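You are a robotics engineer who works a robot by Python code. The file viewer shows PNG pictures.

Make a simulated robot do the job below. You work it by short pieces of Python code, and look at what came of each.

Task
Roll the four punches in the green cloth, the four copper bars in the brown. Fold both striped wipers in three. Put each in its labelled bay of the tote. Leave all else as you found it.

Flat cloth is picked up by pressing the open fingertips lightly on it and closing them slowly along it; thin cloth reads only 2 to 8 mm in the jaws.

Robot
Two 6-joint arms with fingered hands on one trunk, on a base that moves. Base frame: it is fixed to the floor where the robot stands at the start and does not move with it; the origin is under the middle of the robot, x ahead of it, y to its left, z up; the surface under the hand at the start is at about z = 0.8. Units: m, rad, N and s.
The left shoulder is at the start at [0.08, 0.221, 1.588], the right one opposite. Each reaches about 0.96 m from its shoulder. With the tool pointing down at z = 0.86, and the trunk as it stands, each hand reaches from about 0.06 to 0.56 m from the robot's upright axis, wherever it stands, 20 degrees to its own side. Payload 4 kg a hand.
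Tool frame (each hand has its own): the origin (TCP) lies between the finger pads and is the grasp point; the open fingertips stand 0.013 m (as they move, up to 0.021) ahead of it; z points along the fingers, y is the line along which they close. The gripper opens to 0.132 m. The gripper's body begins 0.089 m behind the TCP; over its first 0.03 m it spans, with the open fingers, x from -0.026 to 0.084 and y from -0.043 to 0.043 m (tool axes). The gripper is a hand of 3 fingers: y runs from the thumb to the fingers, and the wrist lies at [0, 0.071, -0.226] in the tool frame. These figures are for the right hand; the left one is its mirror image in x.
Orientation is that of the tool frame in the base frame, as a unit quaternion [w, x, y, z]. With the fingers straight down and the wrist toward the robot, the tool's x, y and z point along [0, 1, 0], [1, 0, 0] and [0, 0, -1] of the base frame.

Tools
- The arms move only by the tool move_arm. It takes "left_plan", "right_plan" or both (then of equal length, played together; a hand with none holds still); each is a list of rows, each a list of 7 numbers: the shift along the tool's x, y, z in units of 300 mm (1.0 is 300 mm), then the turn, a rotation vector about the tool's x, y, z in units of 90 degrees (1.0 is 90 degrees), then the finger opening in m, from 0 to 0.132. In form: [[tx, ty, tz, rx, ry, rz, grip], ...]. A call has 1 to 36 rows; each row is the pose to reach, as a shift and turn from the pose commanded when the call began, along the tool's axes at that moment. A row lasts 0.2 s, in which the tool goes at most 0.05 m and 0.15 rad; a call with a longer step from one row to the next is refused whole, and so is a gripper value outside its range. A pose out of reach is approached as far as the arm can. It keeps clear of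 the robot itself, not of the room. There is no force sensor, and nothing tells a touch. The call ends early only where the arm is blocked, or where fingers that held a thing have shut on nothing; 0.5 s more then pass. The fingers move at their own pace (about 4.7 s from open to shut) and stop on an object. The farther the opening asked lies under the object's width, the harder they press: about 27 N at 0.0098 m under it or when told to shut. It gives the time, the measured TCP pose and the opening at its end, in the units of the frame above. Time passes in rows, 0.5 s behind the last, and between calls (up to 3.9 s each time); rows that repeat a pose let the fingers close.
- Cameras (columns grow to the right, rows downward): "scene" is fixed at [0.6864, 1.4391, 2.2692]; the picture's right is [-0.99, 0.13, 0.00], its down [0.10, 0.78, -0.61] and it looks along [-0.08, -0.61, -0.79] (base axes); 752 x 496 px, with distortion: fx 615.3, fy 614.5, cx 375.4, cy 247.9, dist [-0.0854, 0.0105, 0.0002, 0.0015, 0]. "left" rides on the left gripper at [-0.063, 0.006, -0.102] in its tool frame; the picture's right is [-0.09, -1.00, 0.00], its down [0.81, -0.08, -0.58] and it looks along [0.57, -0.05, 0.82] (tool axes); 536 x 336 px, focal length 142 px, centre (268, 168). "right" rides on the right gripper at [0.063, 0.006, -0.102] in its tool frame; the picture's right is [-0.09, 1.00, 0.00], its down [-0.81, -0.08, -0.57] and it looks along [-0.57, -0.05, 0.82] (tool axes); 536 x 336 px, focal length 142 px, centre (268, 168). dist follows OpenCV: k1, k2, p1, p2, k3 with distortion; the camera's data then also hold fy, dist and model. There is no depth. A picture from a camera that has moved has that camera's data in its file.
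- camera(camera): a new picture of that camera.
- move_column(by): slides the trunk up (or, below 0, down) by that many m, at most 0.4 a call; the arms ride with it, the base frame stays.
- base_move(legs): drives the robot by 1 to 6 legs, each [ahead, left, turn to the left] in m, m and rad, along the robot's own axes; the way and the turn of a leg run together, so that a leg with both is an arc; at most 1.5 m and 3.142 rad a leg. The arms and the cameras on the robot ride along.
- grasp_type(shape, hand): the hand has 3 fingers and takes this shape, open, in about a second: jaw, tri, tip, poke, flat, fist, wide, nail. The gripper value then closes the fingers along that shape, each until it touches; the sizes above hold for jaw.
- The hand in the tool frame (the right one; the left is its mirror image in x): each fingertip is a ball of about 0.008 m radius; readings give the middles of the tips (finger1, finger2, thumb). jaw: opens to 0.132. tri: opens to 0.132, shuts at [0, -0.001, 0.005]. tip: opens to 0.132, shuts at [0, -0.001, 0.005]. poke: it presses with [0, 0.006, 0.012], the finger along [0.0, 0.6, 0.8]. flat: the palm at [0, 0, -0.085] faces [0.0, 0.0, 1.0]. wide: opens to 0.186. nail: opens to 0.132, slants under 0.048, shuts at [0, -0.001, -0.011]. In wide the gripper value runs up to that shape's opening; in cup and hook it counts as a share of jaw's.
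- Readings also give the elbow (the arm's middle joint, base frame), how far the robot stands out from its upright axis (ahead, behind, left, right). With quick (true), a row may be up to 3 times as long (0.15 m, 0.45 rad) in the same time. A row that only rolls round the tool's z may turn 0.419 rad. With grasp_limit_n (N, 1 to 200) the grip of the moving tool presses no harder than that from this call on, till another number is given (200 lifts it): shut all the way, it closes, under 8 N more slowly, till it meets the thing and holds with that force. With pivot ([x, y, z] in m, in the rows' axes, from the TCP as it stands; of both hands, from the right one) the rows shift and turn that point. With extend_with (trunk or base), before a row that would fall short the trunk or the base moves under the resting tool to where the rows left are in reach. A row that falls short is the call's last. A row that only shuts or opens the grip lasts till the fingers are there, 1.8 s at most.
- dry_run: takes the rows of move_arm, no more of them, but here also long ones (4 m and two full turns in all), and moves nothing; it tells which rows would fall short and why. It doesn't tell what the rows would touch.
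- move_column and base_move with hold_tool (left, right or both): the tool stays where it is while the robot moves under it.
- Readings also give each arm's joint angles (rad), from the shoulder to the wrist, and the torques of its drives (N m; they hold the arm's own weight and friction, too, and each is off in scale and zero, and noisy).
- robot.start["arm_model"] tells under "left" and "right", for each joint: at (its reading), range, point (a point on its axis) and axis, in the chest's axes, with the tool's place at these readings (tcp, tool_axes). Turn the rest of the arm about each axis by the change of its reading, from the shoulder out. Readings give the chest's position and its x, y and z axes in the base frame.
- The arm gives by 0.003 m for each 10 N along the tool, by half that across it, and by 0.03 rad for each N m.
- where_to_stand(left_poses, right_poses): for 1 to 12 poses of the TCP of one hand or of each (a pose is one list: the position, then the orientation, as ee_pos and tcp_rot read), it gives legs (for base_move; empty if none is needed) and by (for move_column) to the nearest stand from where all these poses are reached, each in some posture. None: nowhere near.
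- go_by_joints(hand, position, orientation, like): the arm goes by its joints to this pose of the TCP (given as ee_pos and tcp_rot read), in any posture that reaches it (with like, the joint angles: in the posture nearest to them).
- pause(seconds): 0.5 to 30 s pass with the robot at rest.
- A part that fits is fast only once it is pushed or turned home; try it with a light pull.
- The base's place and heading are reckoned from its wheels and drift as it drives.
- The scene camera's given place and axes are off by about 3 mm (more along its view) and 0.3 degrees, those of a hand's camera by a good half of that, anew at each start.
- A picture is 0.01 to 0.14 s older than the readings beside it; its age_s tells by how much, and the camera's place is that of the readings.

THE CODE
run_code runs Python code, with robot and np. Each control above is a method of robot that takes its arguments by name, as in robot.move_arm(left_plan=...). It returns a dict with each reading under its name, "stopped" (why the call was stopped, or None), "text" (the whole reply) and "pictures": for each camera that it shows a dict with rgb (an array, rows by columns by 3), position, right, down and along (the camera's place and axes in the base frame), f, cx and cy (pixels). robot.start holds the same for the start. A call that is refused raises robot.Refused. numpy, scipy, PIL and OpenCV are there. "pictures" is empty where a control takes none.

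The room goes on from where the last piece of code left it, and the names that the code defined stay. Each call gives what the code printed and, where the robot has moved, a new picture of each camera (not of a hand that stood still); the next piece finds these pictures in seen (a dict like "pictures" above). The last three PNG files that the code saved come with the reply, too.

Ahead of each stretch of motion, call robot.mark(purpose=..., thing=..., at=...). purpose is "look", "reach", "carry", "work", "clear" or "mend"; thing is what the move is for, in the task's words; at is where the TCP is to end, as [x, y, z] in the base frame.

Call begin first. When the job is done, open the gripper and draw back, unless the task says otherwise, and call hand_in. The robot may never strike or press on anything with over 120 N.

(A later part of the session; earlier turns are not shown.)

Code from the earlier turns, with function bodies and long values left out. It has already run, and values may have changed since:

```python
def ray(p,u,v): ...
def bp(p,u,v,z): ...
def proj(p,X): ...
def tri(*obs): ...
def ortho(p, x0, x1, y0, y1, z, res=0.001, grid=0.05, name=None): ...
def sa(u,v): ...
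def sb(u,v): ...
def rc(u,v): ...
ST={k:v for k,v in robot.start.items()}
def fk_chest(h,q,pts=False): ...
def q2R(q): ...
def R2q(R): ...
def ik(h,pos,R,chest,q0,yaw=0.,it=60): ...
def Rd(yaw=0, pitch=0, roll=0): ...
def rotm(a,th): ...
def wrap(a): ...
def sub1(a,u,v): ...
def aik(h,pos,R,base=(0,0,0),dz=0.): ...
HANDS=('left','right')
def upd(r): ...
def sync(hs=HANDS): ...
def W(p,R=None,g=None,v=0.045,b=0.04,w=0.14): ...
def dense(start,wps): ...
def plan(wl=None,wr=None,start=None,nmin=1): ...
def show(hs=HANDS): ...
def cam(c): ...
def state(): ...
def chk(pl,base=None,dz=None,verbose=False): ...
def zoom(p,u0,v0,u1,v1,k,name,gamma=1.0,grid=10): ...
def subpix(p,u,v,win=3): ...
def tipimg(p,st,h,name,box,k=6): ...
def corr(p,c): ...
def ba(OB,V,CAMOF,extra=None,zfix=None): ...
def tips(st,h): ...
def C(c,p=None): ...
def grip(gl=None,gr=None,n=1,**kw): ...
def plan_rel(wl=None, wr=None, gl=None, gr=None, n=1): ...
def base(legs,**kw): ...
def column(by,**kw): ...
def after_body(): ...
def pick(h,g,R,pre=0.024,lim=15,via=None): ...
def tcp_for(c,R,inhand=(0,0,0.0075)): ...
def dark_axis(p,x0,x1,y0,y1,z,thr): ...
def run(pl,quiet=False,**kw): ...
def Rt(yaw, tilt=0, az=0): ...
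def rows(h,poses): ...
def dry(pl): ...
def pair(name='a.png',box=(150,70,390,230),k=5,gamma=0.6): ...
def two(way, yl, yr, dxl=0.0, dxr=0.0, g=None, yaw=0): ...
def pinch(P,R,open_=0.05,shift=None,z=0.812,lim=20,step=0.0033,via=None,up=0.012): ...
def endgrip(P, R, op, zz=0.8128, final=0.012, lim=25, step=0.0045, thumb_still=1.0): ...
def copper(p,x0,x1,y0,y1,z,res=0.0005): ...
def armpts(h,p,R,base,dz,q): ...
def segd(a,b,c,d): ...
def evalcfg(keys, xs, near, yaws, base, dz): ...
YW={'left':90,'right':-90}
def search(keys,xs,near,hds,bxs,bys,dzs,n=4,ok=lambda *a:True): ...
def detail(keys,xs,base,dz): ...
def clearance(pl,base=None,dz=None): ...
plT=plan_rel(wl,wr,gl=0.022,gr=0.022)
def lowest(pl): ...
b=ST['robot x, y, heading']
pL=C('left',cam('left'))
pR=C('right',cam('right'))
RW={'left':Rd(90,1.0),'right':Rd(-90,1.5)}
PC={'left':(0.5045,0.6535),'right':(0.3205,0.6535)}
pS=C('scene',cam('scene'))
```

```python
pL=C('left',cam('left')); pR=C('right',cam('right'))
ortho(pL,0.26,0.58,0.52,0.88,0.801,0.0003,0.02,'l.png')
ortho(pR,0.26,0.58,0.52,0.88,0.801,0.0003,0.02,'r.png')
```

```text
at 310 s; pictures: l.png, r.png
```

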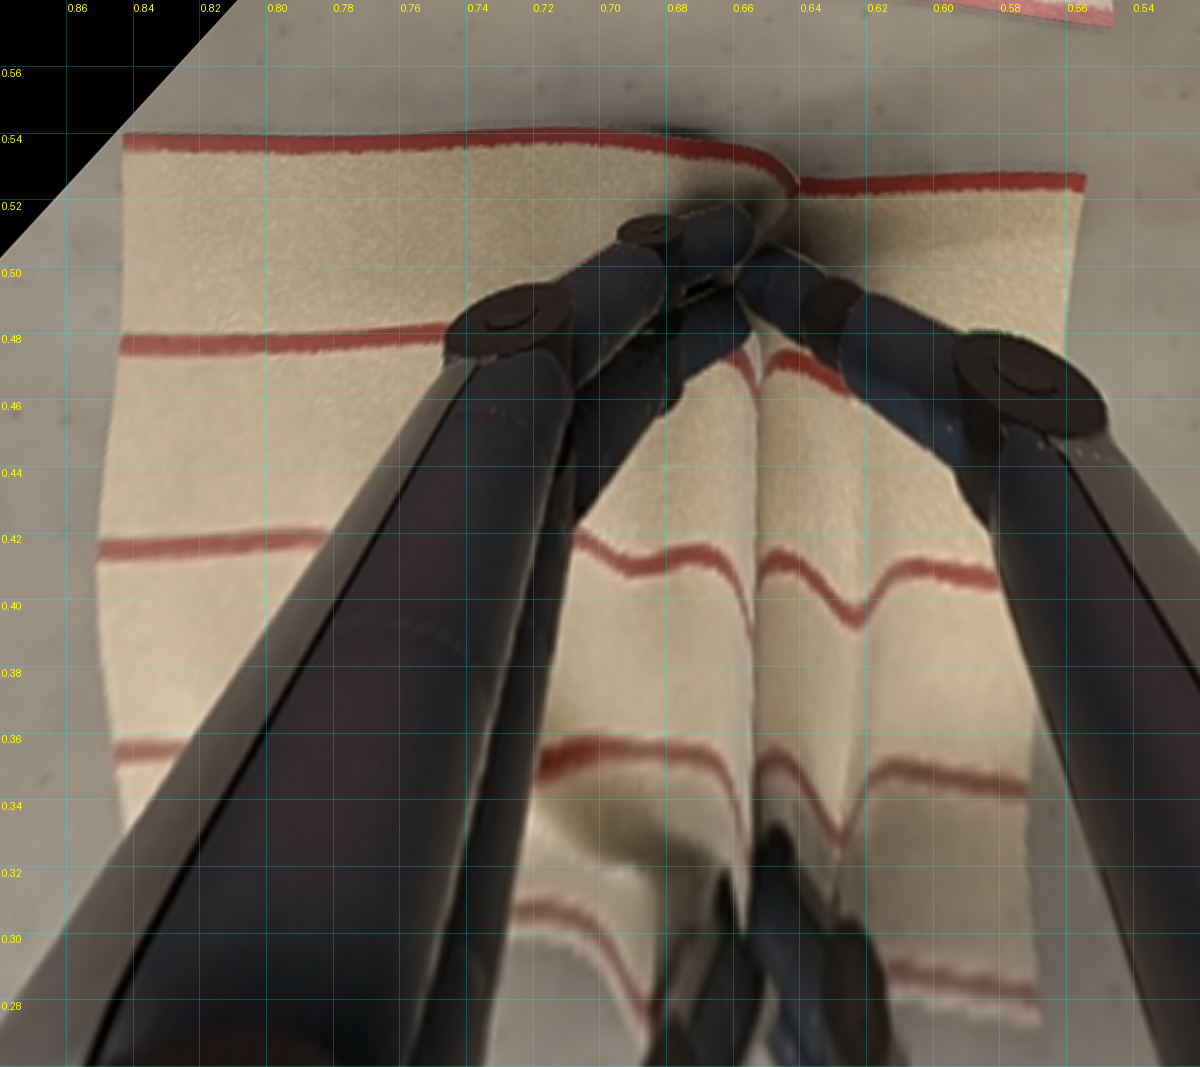

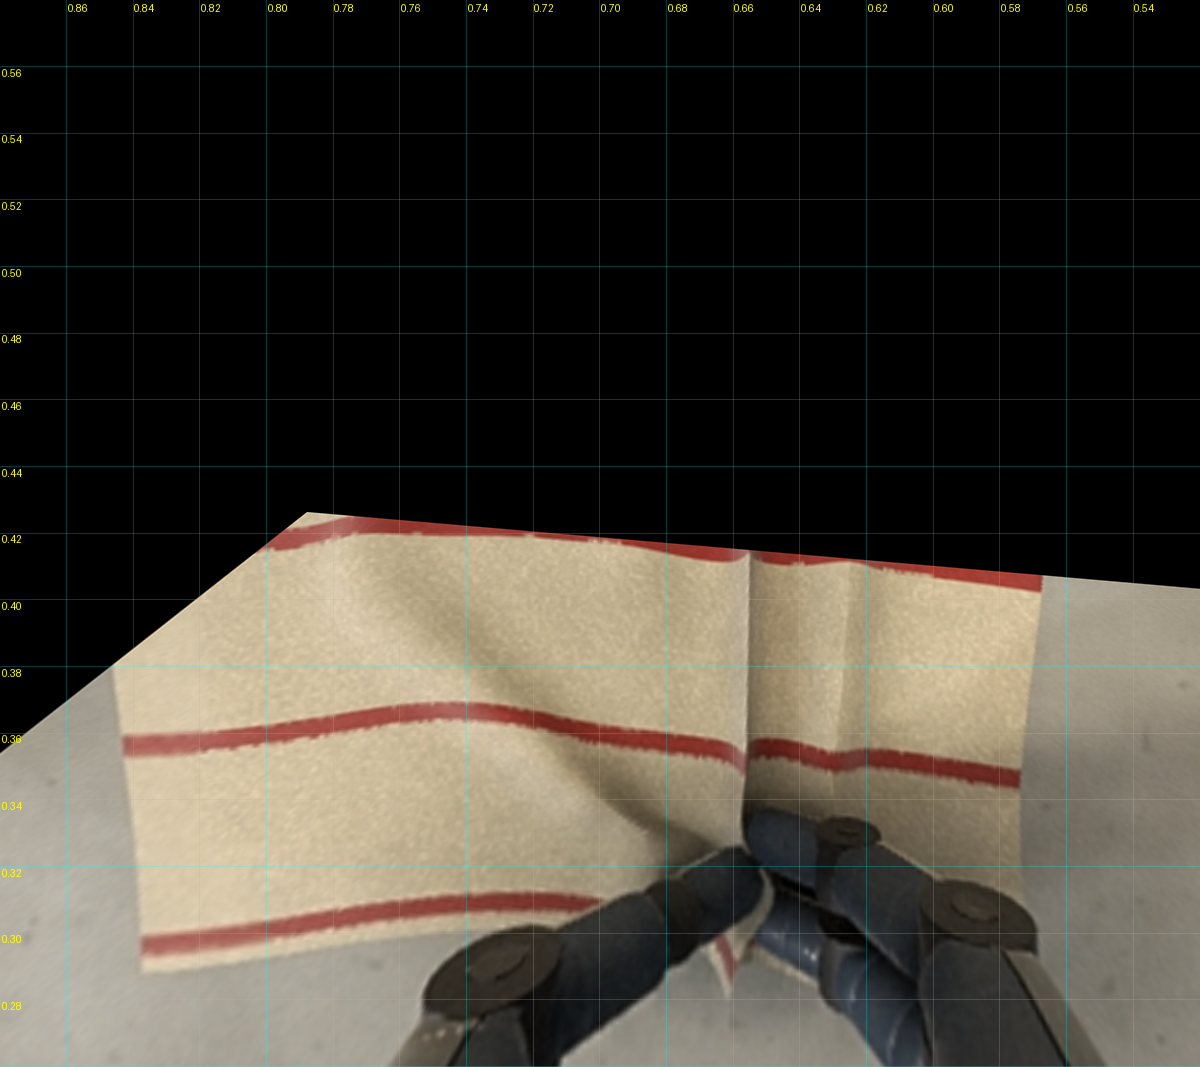

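```python
def inline(way,xl,xr,g=None,dyl=0,dyr=0,w=0.14):
    # way: (y,z,tilt,v[,dx]); tilt>0: fingers point toward +y
    f=lambda h,x,dy:[W([x+(q[4] if len(q)>4 else 0),q[0]+dy,q[1]],Rt(YW[h],q[2],90),g,v=q[3],b=0.02,w=w) for q in way]
    return f('left',xl,dyl),f('right',xr,dyr)
robot.mark(purpose='work',thing='fold cream wiper in three',at=[0.5,0.60,1.03])
wl,wr=inline([(0.655,0.88,0,0.025),(0.605,1.03,0,0.03,-0.006)],0.5045,0.3205,0)
pl=plan(wl,wr); chk(pl); clearance(pl)
if dry(pl): run(pl)
pair('a.png',box=(130,20,410,290),k=3)
zoom(cam('scene'),370,230,540,420,6,'s.png',0.8)
```

```text
left N 9 min margin 0.20 at 8 max joint step 0.09 end q [-0.15  0.1   0.    1.9   0.71 -1.8   1.96]
right N 9 min margin 0.43 at 8 max joint step 0.10 end q [-0.85 -0.11  0.    2.14  0.44 -1.47  2.5 ]
arm-arm clearance min 0.026 at 8
dry 9 ['every row is in reach']
rows 9
left pos [0.4983, 0.6061, 1.0298] err mm [-0.2  1.1 -0.2] rot err [ 0.1 -0.   0. ] grip 0.0069 q [-0.147, 0.094, 0.0, 1.908, 0.712, -1.81, 1.96] tips [[-0.012, 0.007, 0.0036], [0.0117, 0.0069, 0.0033], [-0.0005, -0.0045, 0.0013]] tq [0.78, 10.61, -0.69, 6.91, 0.41, 0.37, 0.0]
right pos [0.315, 0.6064, 1.0302] err mm [0.5 1.4 0.2] rot err [ 0.1 -0.2 -0.1] grip 0.006 q [-0.855, -0.108, 0.0, 2.133, 0.435, -1.466, 2.506] tips [[0.0113, 0.0059, 0.003], [-0.0126, 0.007, 0.0031], [0.0007, -0.0052, 0.0011]] tq [0.53, 6.91, -2.94, 6.11, 0.06, 0.0, 0.04]
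t 312.4 base [0.0216, 0.5138, 0.001] chest [0.0239, 0.5136, 1.5174] stopped None
at 313 s; pictures: scene, right, left, a.png, s.png
```

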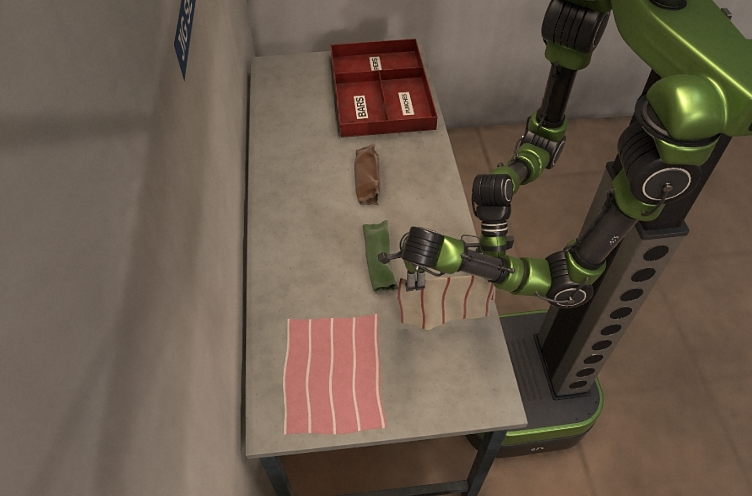

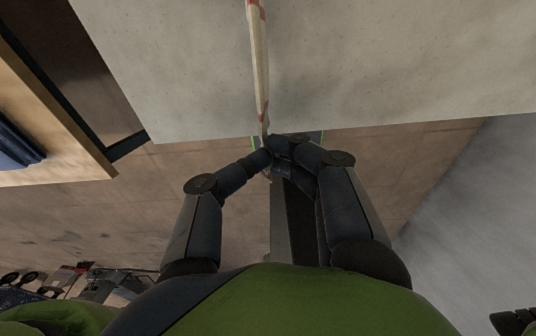

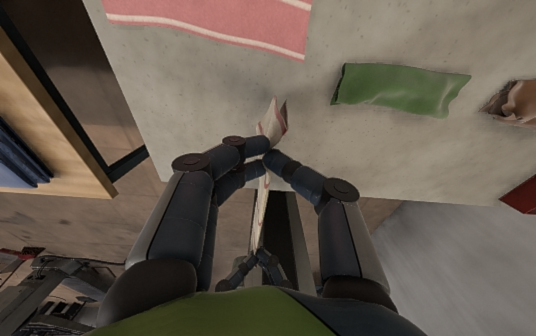

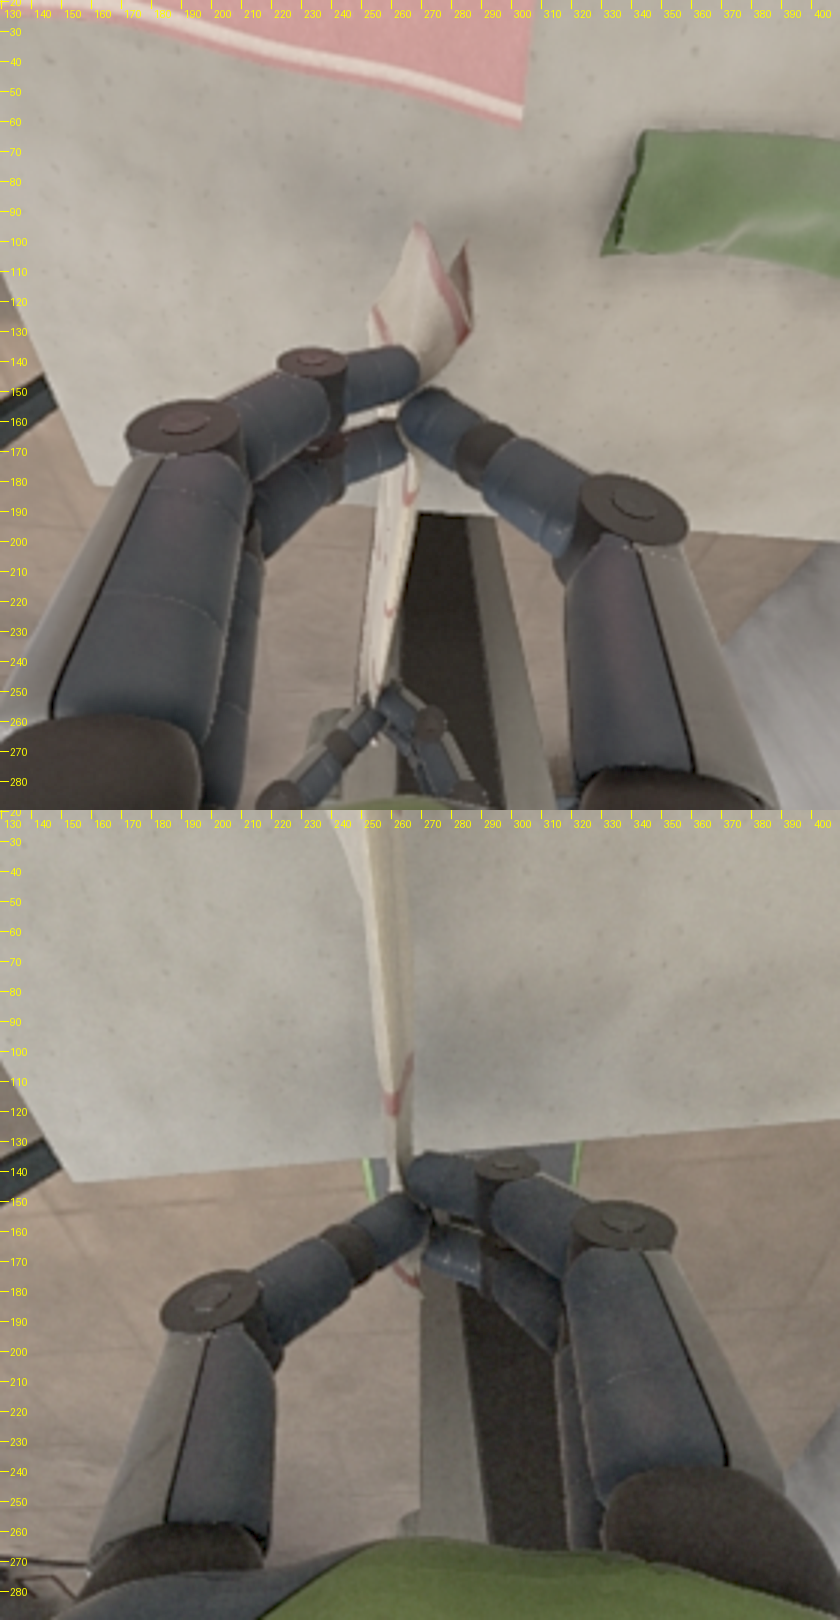

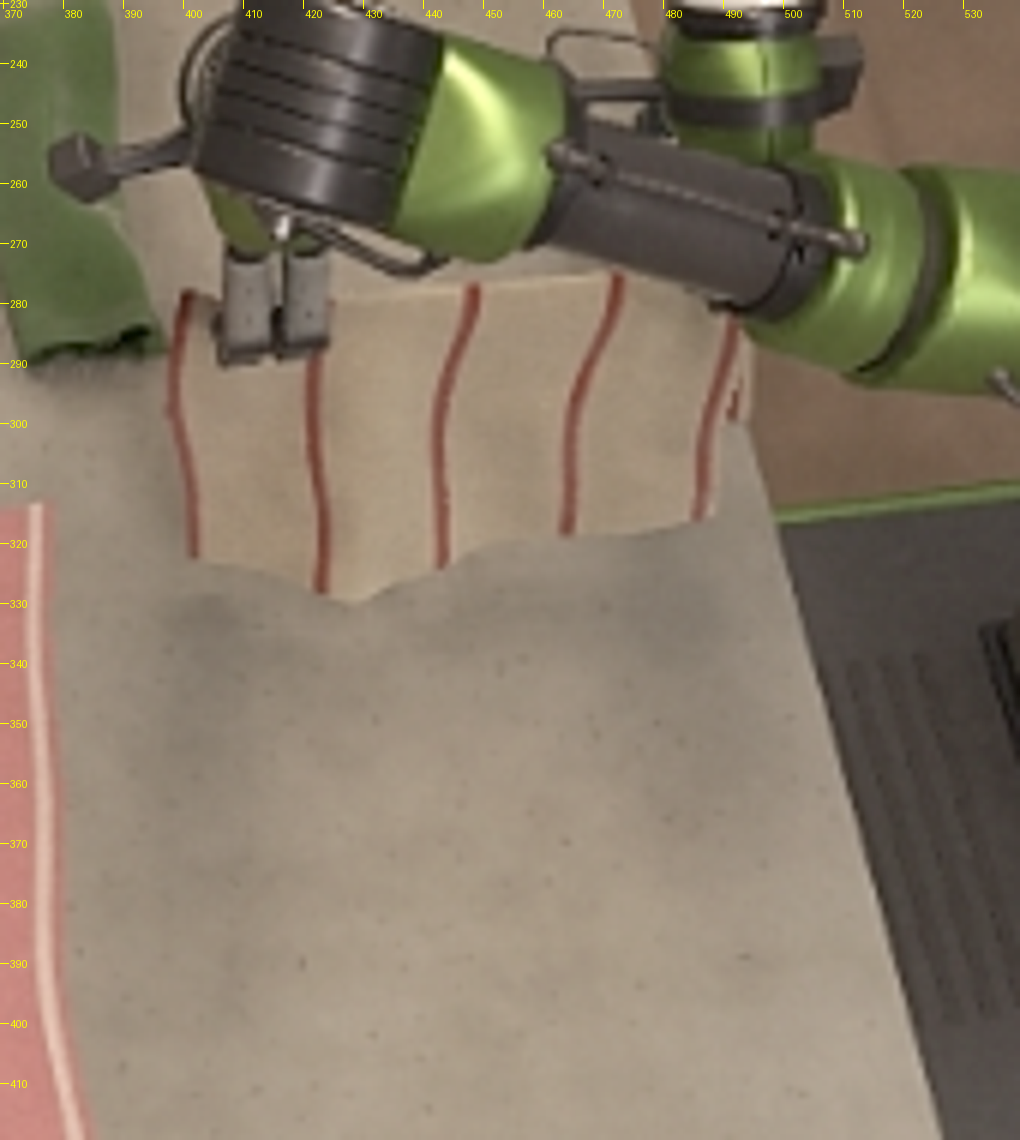

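```python
pL=C('left',cam('left')); pR=C('right',cam('right')); pS=C('scene',cam('scene'))
def bpy(p,u,v,y):
    o,d=ray(p,u,v); return o+d*(y-o[1])/d[1]
off=np.array([0.003,0.004,0])
pS2=dict(pS); pS2['position']=np.array(pS['position'])+off
print('A far corner',tri((pL,268,93.5),(pS2,400.7,322.7)))
print('C far corner',tri((pL,285,99),(pS2,397.3,298.5)))
for uv in[(400.7,322.7),(423,328.7),(429,330),(443,324.3),(464,319),(488,315.8),(493,300),(400.5,278),(448,276.7),(472,275)]: print(uv,bpy(pS2,*uv,0.606))
for z in (0.90,0.92,0.94): print(z,bp(pL,285,99,z))
zoom(pS,385,265,505,335,12,'s.png',0.8)
```

```text
A far corner (array([0.5191, 0.6082, 0.8371]), [0.0003, 0.0003])
C far corner (array([0.5271, 0.5862, 0.9247]), [0.0002, 0.0002])
(400.7, 322.7) [0.5183 0.606  0.8334]
(423, 328.7) [0.4546 0.606  0.7877]
(429, 330) [0.437  0.606  0.7767]
(443, 324.3) [0.3995 0.606  0.7998]
(464, 319) [0.3424 0.606  0.8161]
(488, 315.8) [0.2754 0.606  0.8191]
(493, 300) [0.2738 0.606  0.8988]
(400.5, 278) [0.5257 0.606  1.0458]
(448, 276.7) [0.4075 0.606  1.0303]
(472, 275) [0.3469 0.606  1.0268]
0.9 [0.523  0.5832 0.9   ]
0.92 [0.5262 0.5856 0.92  ]
0.94 [0.5293 0.5881 0.94  ]
at 314 s; pictures: s.png
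```

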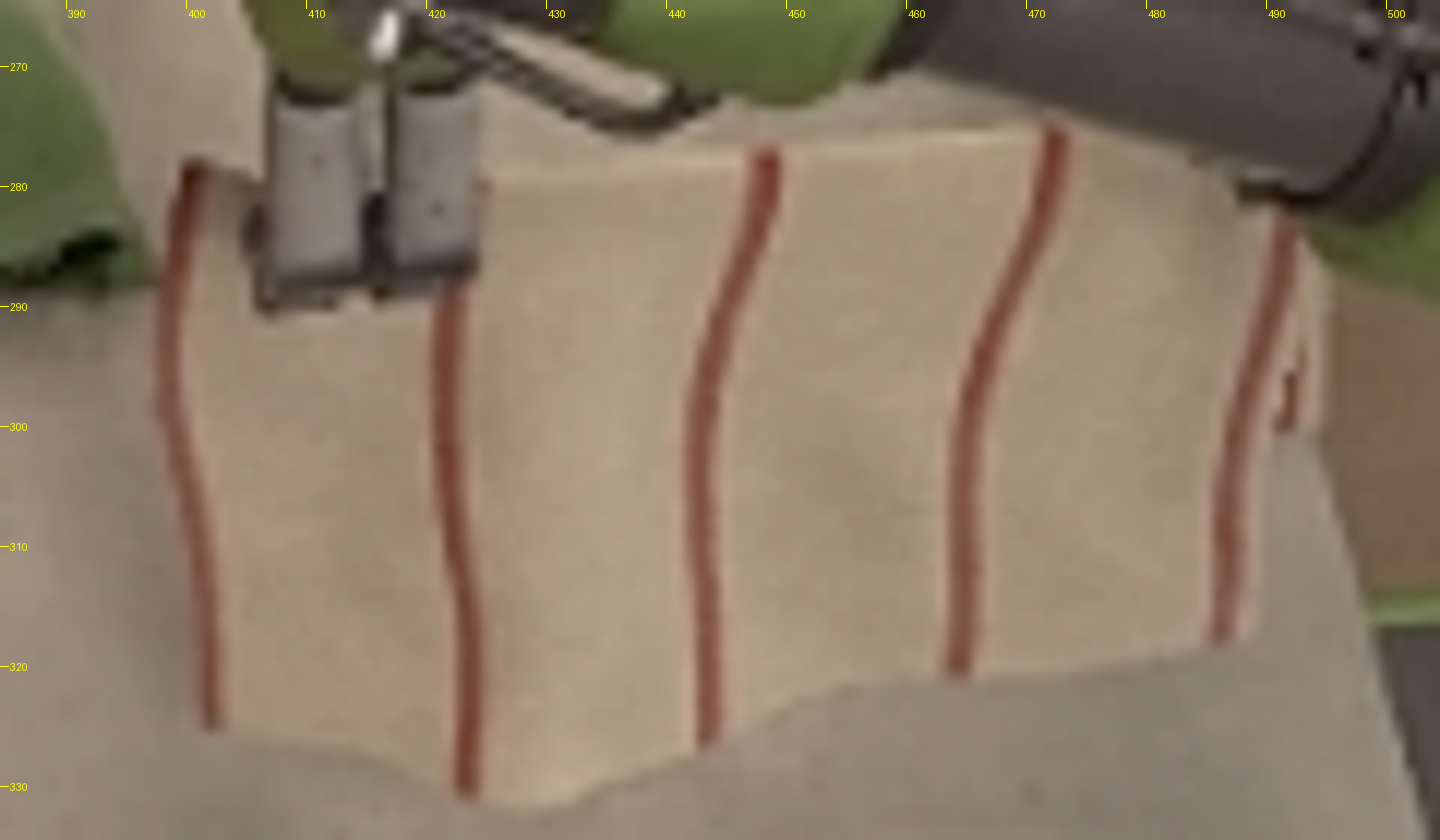

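```python
robot.mark(purpose='work',thing='fold cream wiper in three',at=[0.4985,0.735,0.91])
wl,wr=inline([(0.617,1.004,0,0.016),(0.735,0.912,0,0.02)],0.4985,0.3145,0)
wl[-1]['p'][2]-=0.003
pl=plan(wl,wr); chk(pl); clearance(pl)
if dry(pl): run(pl)
pL=C('left',cam('left')); pR=C('right',cam('right')); pS=C('scene',cam('scene'))
ortho(pL,0.24,0.58,0.54,0.82,0.802,0.0003,0.02,'l.png')
ortho(pR,0.24,0.58,0.54,0.82,0.802,0.0003,0.02,'r.png')
zoom(pS,370,280,540,420,7,'s.png',0.8)
```

```text
left N 10 min margin 0.22 at 0 max joint step 0.05 end q [ 0.17  0.05  0.    1.6   0.7  -1.74  1.49]
right N 10 min margin 0.47 at 9 max joint step 0.08 end q [-1.05  0.12  0.    1.53  0.38 -1.05  2.54]
arm-arm clearance min 0.006 at 9
dry 10 ['right hand would fall short: row 9, 10 (row 9: the arm would meet the other arm; short by 0.015 m and 0.0 rad; the last pose is in reach with the trunk moved by 0.05 m; with extend_with the robot looks for a place from which the rows are in reach)']
at 314 s; pictures: scene, l.png, r.png, s.png
```

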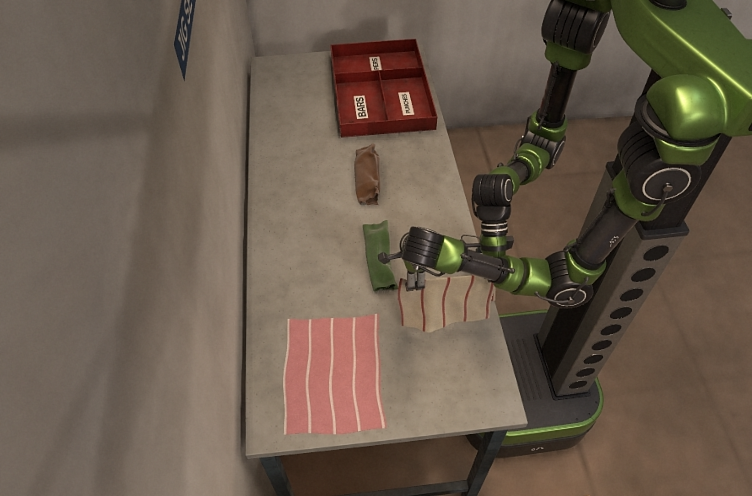

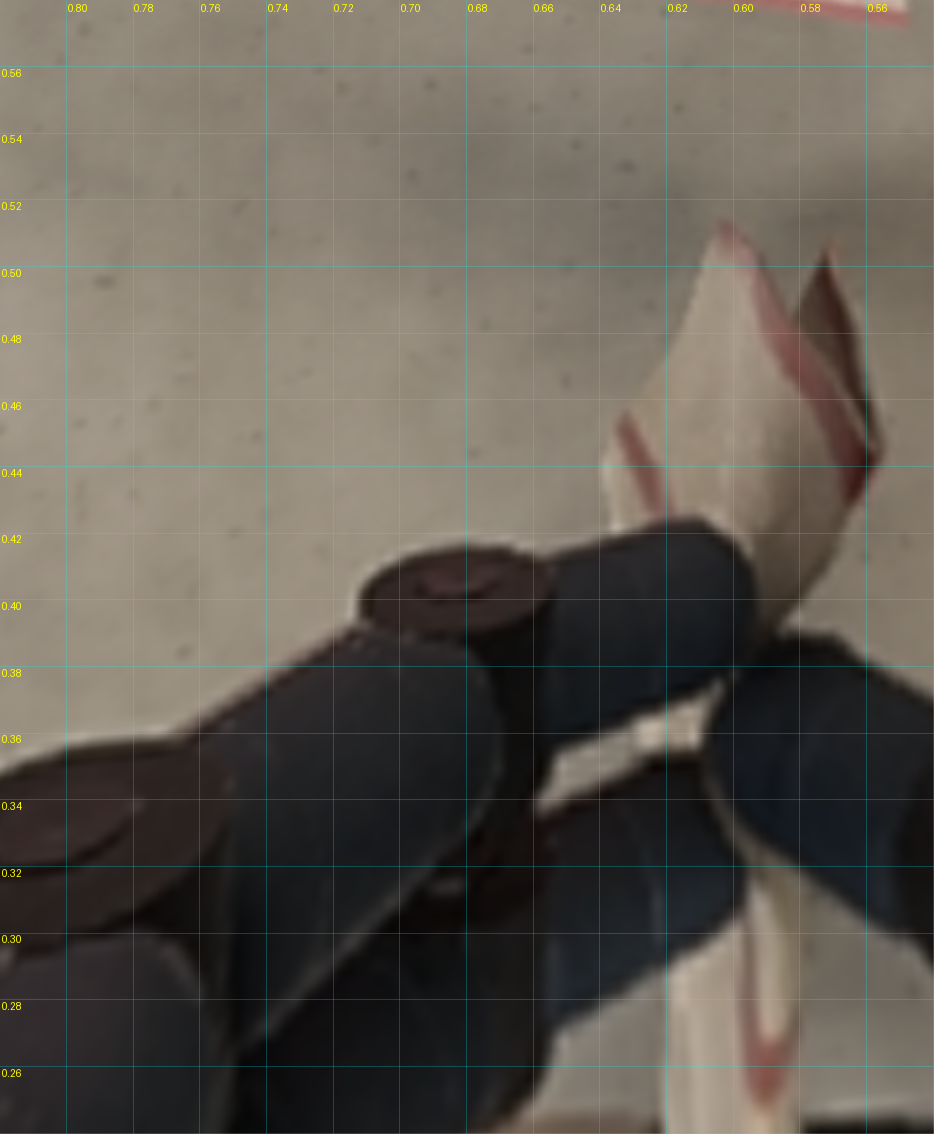

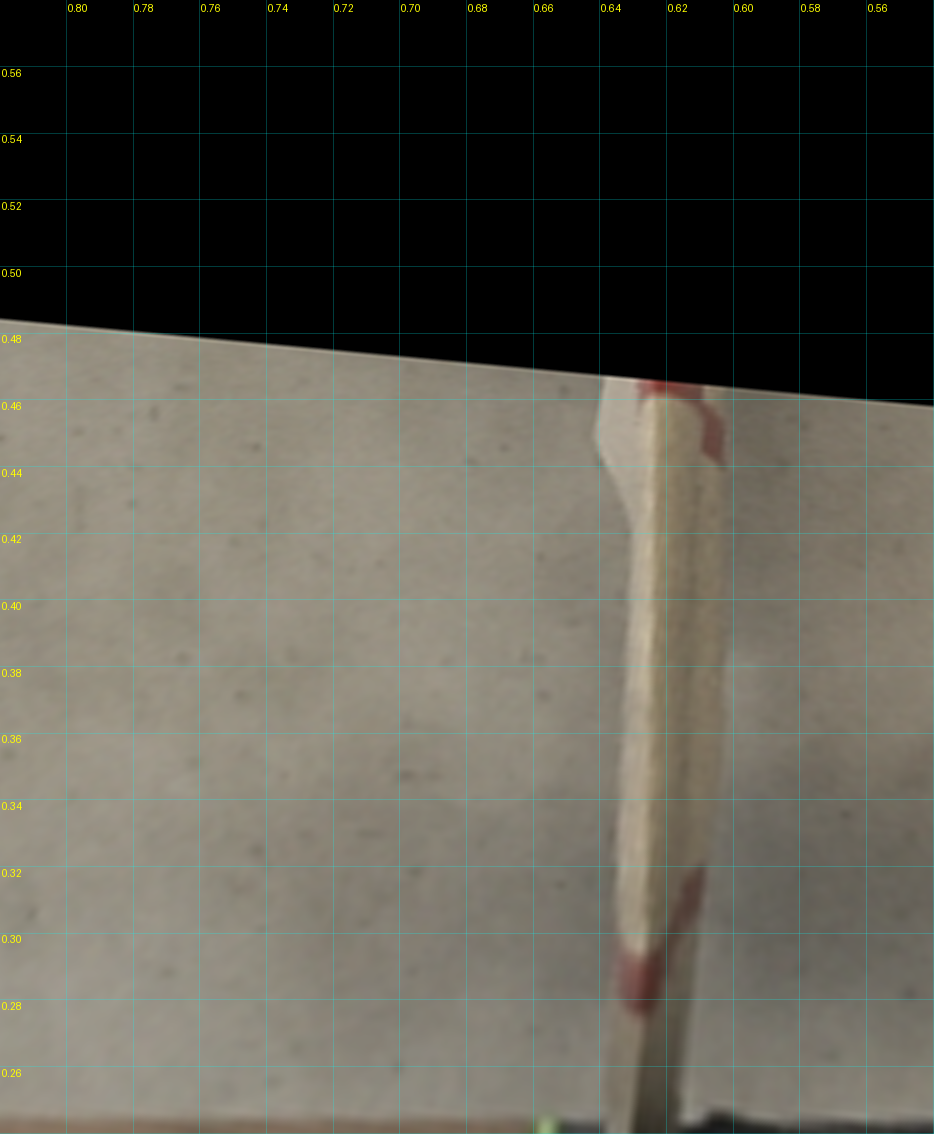

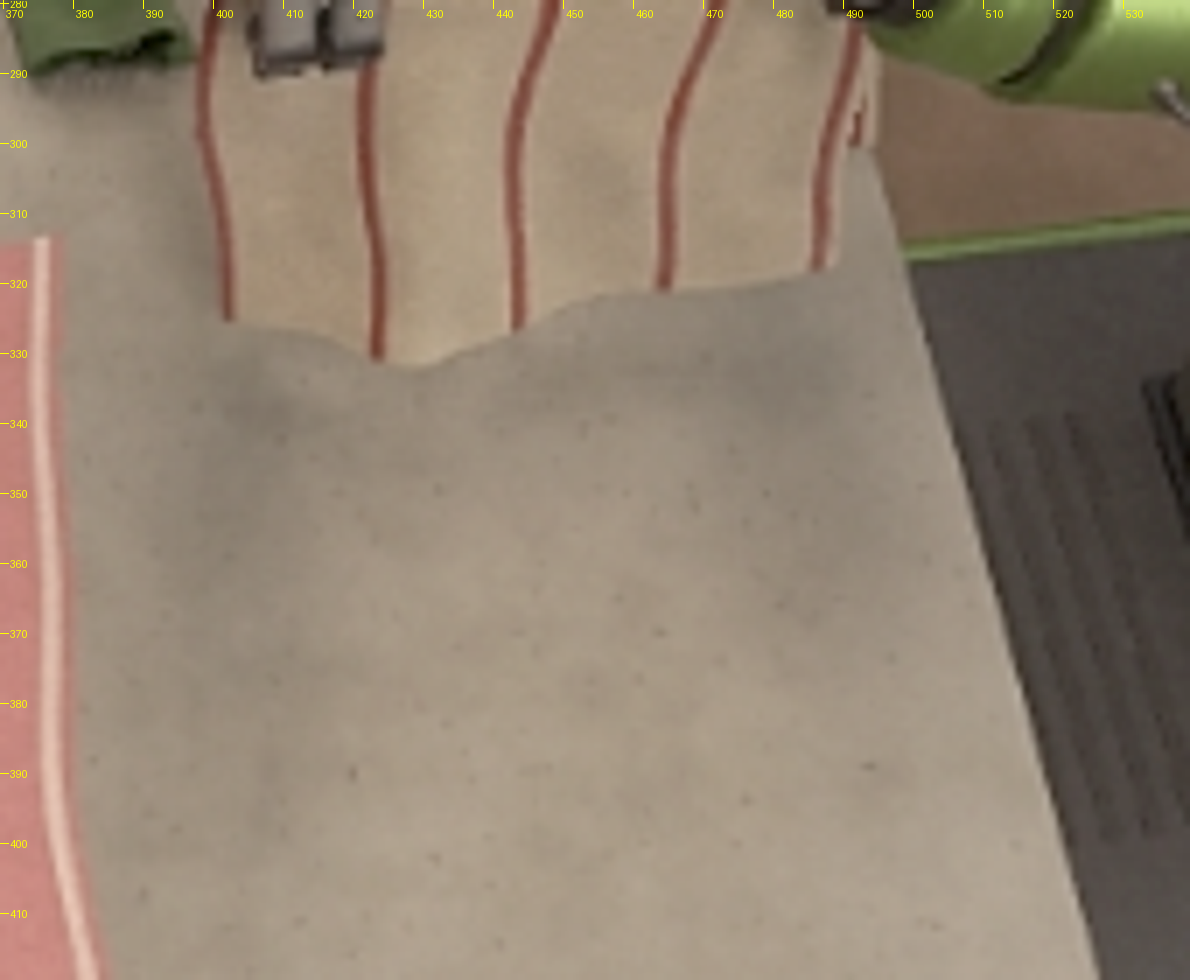

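```python
robot.mark(purpose='work',thing='fold cream wiper in three',at=[0.4985,0.70,0.91])
wl,wr=inline([(0.585,1.008,0,0.014),(0.703,0.912,0,0.02)],0.4985,0.3145,0)
wl[-1]['p'][2]-=0.003; wr[-1]['R']=Rt(-90,8,90); wl[-1]['R']=Rt(90,2,90)
pl=plan(wl,wr); chk(pl); clearance(pl)
if dry(pl): run(pl)
pL=C('left',cam('left')); pR=C('right',cam('right')); pS=C('scene',cam('scene'))
ortho(pL,0.24,0.58,0.52,0.80,0.802,0.0003,0.02,'l.png')
ortho(pR,0.24,0.58,0.52,0.80,0.802,0.0003,0.02,'r.png')
zoom(pS,370,280,540,420,7,'s.png',0.8)
```

```text
left N 10 min margin 0.24 at 0 max joint step 0.05 end q [ 0.07  0.04  0.    1.62  0.67 -1.69  1.57]
right N 10 min margin 0.43 at 0 max joint step 0.07 end q [-0.97 -0.02  0.    1.66  0.54 -0.96  2.39]
arm-arm clearance min 0.033 at 0
dry 10 ['every row is in reach']
rows 10
left pos [0.4982, 0.7045, 0.9085] err mm [-0.3  1.5 -0.5] rot err [-0.1 -0.1 -0.1] grip 0.0069 q [0.08, 0.038, 0.0, 1.623, 0.665, -1.691, 1.56] tips [[-0.012, 0.007, 0.0036], [0.0117, 0.0069, 0.0033], [-0.0005, -0.0045, 0.0013]] tq [0.06, 9.8, -0.59, 6.98, 0.34, 0.36, -0.08]
right pos [0.3147, 0.7049, 0.9115] err mm [ 0.2  1.9 -0.5] rot err [-0.3 -0.2 -0.1] grip 0.006 q [-0.976, -0.016, 0.0, 1.653, 0.524, -0.963, 2.395] tips [[0.0113, 0.0059, 0.003], [-0.0126, 0.007, 0.0031], [0.0007, -0.0052, 0.0011]] tq [1.12, 8.21, -2.84, 6.55, 0.37, 0.16, 0.0]
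t 316.7 base [0.0216, 0.5138, 0.001] chest [0.0238, 0.5146, 1.5174] stopped None
at 317 s; pictures: scene, right, left, l.png, r.png, s.png
```

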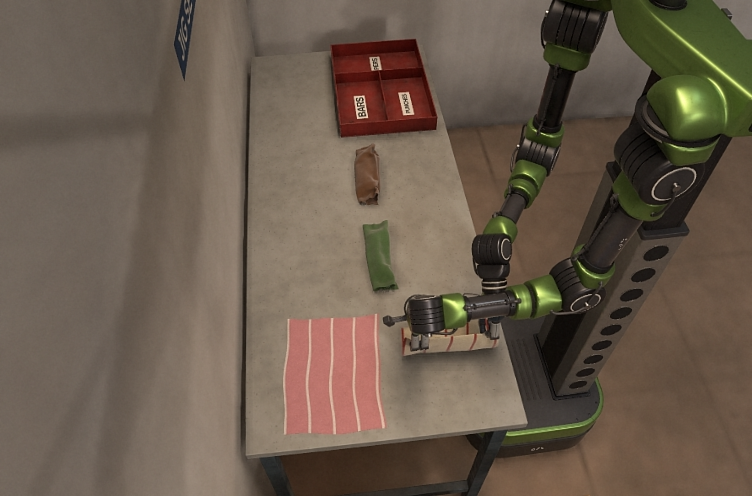

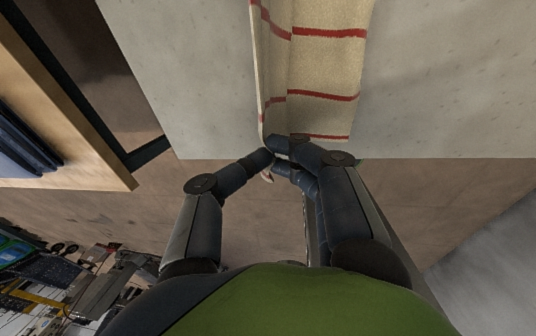

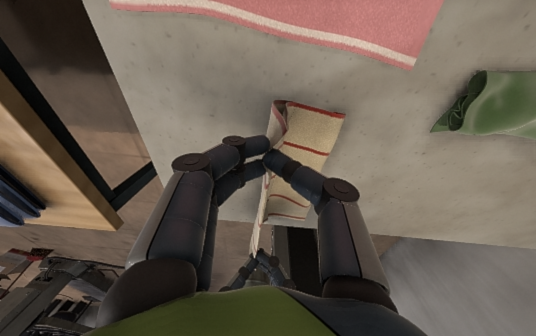

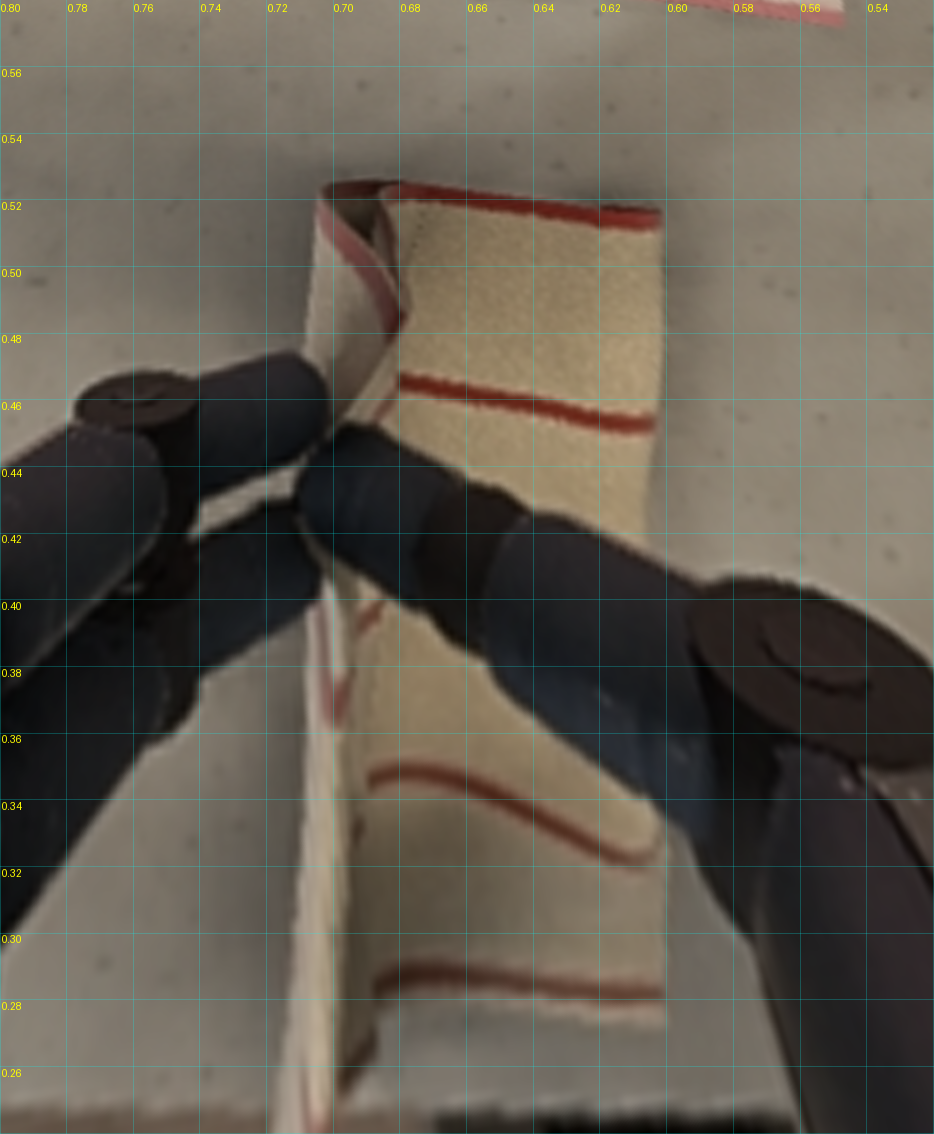

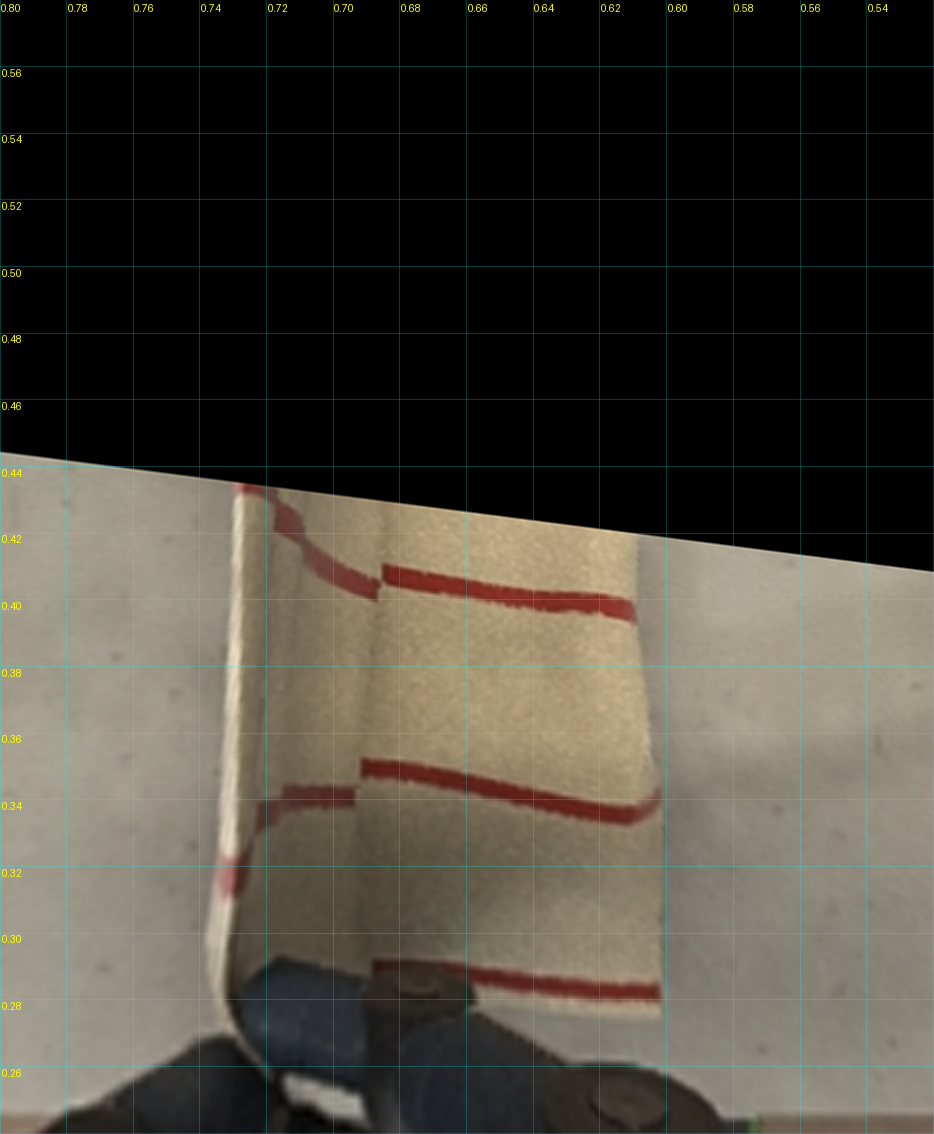

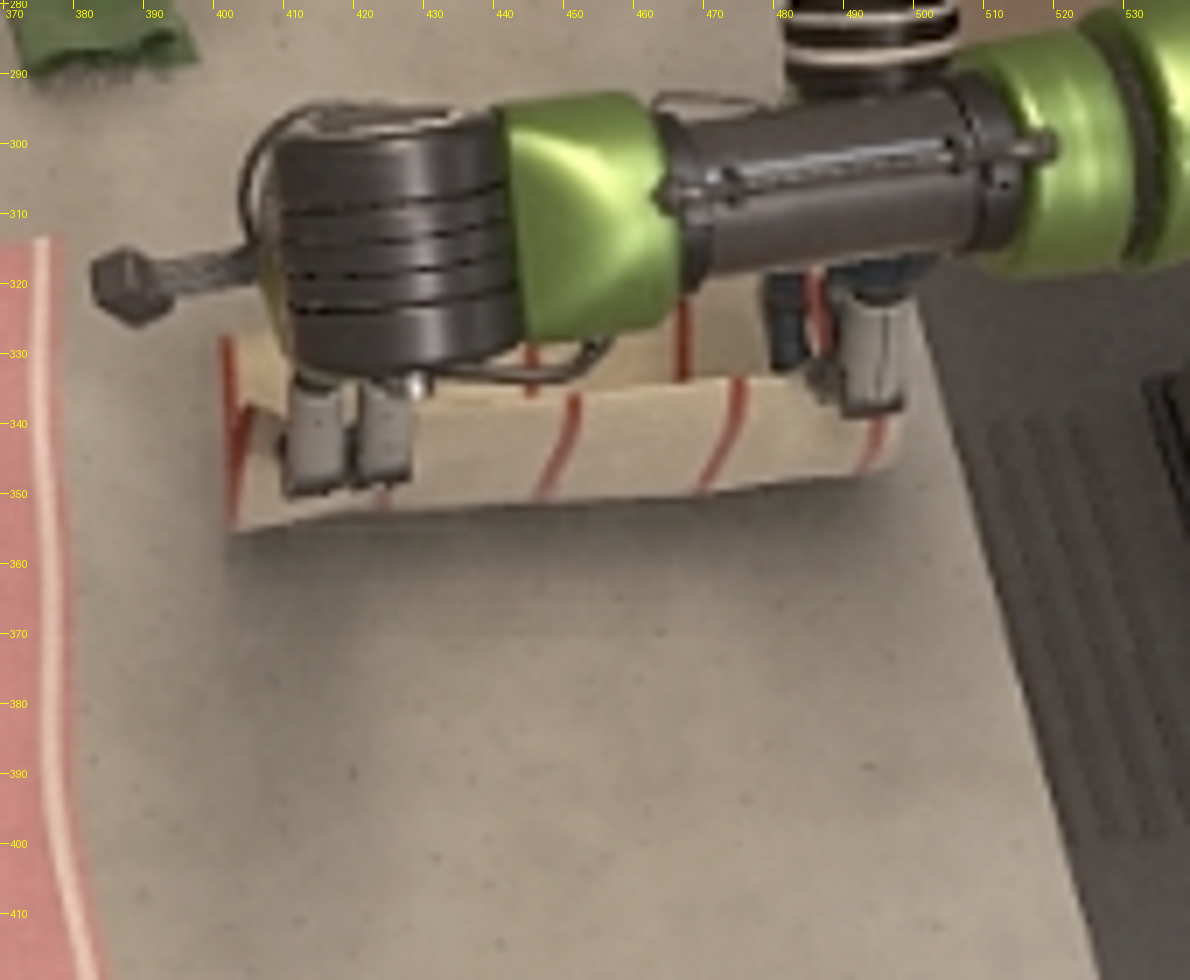

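```python
robot.mark(purpose='work',thing='fold cream wiper in three',at=[0.4985,0.597,0.826])
wl,wr=inline([(0.682,0.903,8,0.014),(0.622,0.846,28,0.016),(0.598,0.826,38,0.01)],0.4985,0.3145,0,w=0.1)
pl=plan(wl,wr); chk(pl); clearance(pl); lowest(pl)
if dry(pl): run(pl)
pL=C('left',cam('left')); pR=C('right',cam('right')); pS=C('scene',cam('scene'))
ortho(pL,0.24,0.58,0.52,0.80,0.805,0.0003,0.02,'l.png')
pair('a.png',box=(130,40,410,270),k=3)
zoom(pS,380,280,520,380,9,'s.png',0.8)
```

```text
left N 11 min margin 0.35 at 0 max joint step 0.08 end q [-0.51  0.25  0.    1.09  0.03 -1.32  2.07]
right N 11 min margin 0.64 at 0 max joint step 0.17 end q [-0.47 -0.24  0.    1.36  1.58 -1.05  1.16]
arm-arm clearance min 0.044 at 0
left [0.893 0.877 0.856 0.834 0.821 0.808]
right [0.893 0.877 0.855 0.834 0.821 0.808]
dry 11 ['every row is in reach']
rows 11
left pos [0.4981, 0.5984, 0.8263] err mm [-0.4  0.4  0.3] rot err [ 0.1 -0.   0.1] grip 0.0069 q [-0.506, 0.243, 0.0, 1.101, 0.03, -1.325, 2.072] tips [[-0.012, 0.007, 0.0036], [0.0117, 0.0069, 0.0033], [-0.0005, -0.0045, 0.0013]] tq [0.02, 13.09, -0.64, 6.35, -0.5, 0.32, -0.01]
right pos [0.3148, 0.5984, 0.8262] err mm [0.3 0.4 0.2] rot err [-0.1 -0.1  0.1] grip 0.006 q [-0.487, -0.241, 0.0, 1.361, 1.583, -1.042, 1.168] tips [[0.0113, 0.0059, 0.003], [-0.0126, 0.007, 0.0031], [-0.0003, -0.0054, -0.0001]] tq [1.02, 2.35, -3.02, 5.25, 0.31, -0.91, -0.03]
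t 319.5 base [0.0216, 0.5138, 0.001] chest [0.024, 0.5124, 1.5174] stopped None
at 319 s; pictures: scene, right, left, l.png, a.png, s.png
```

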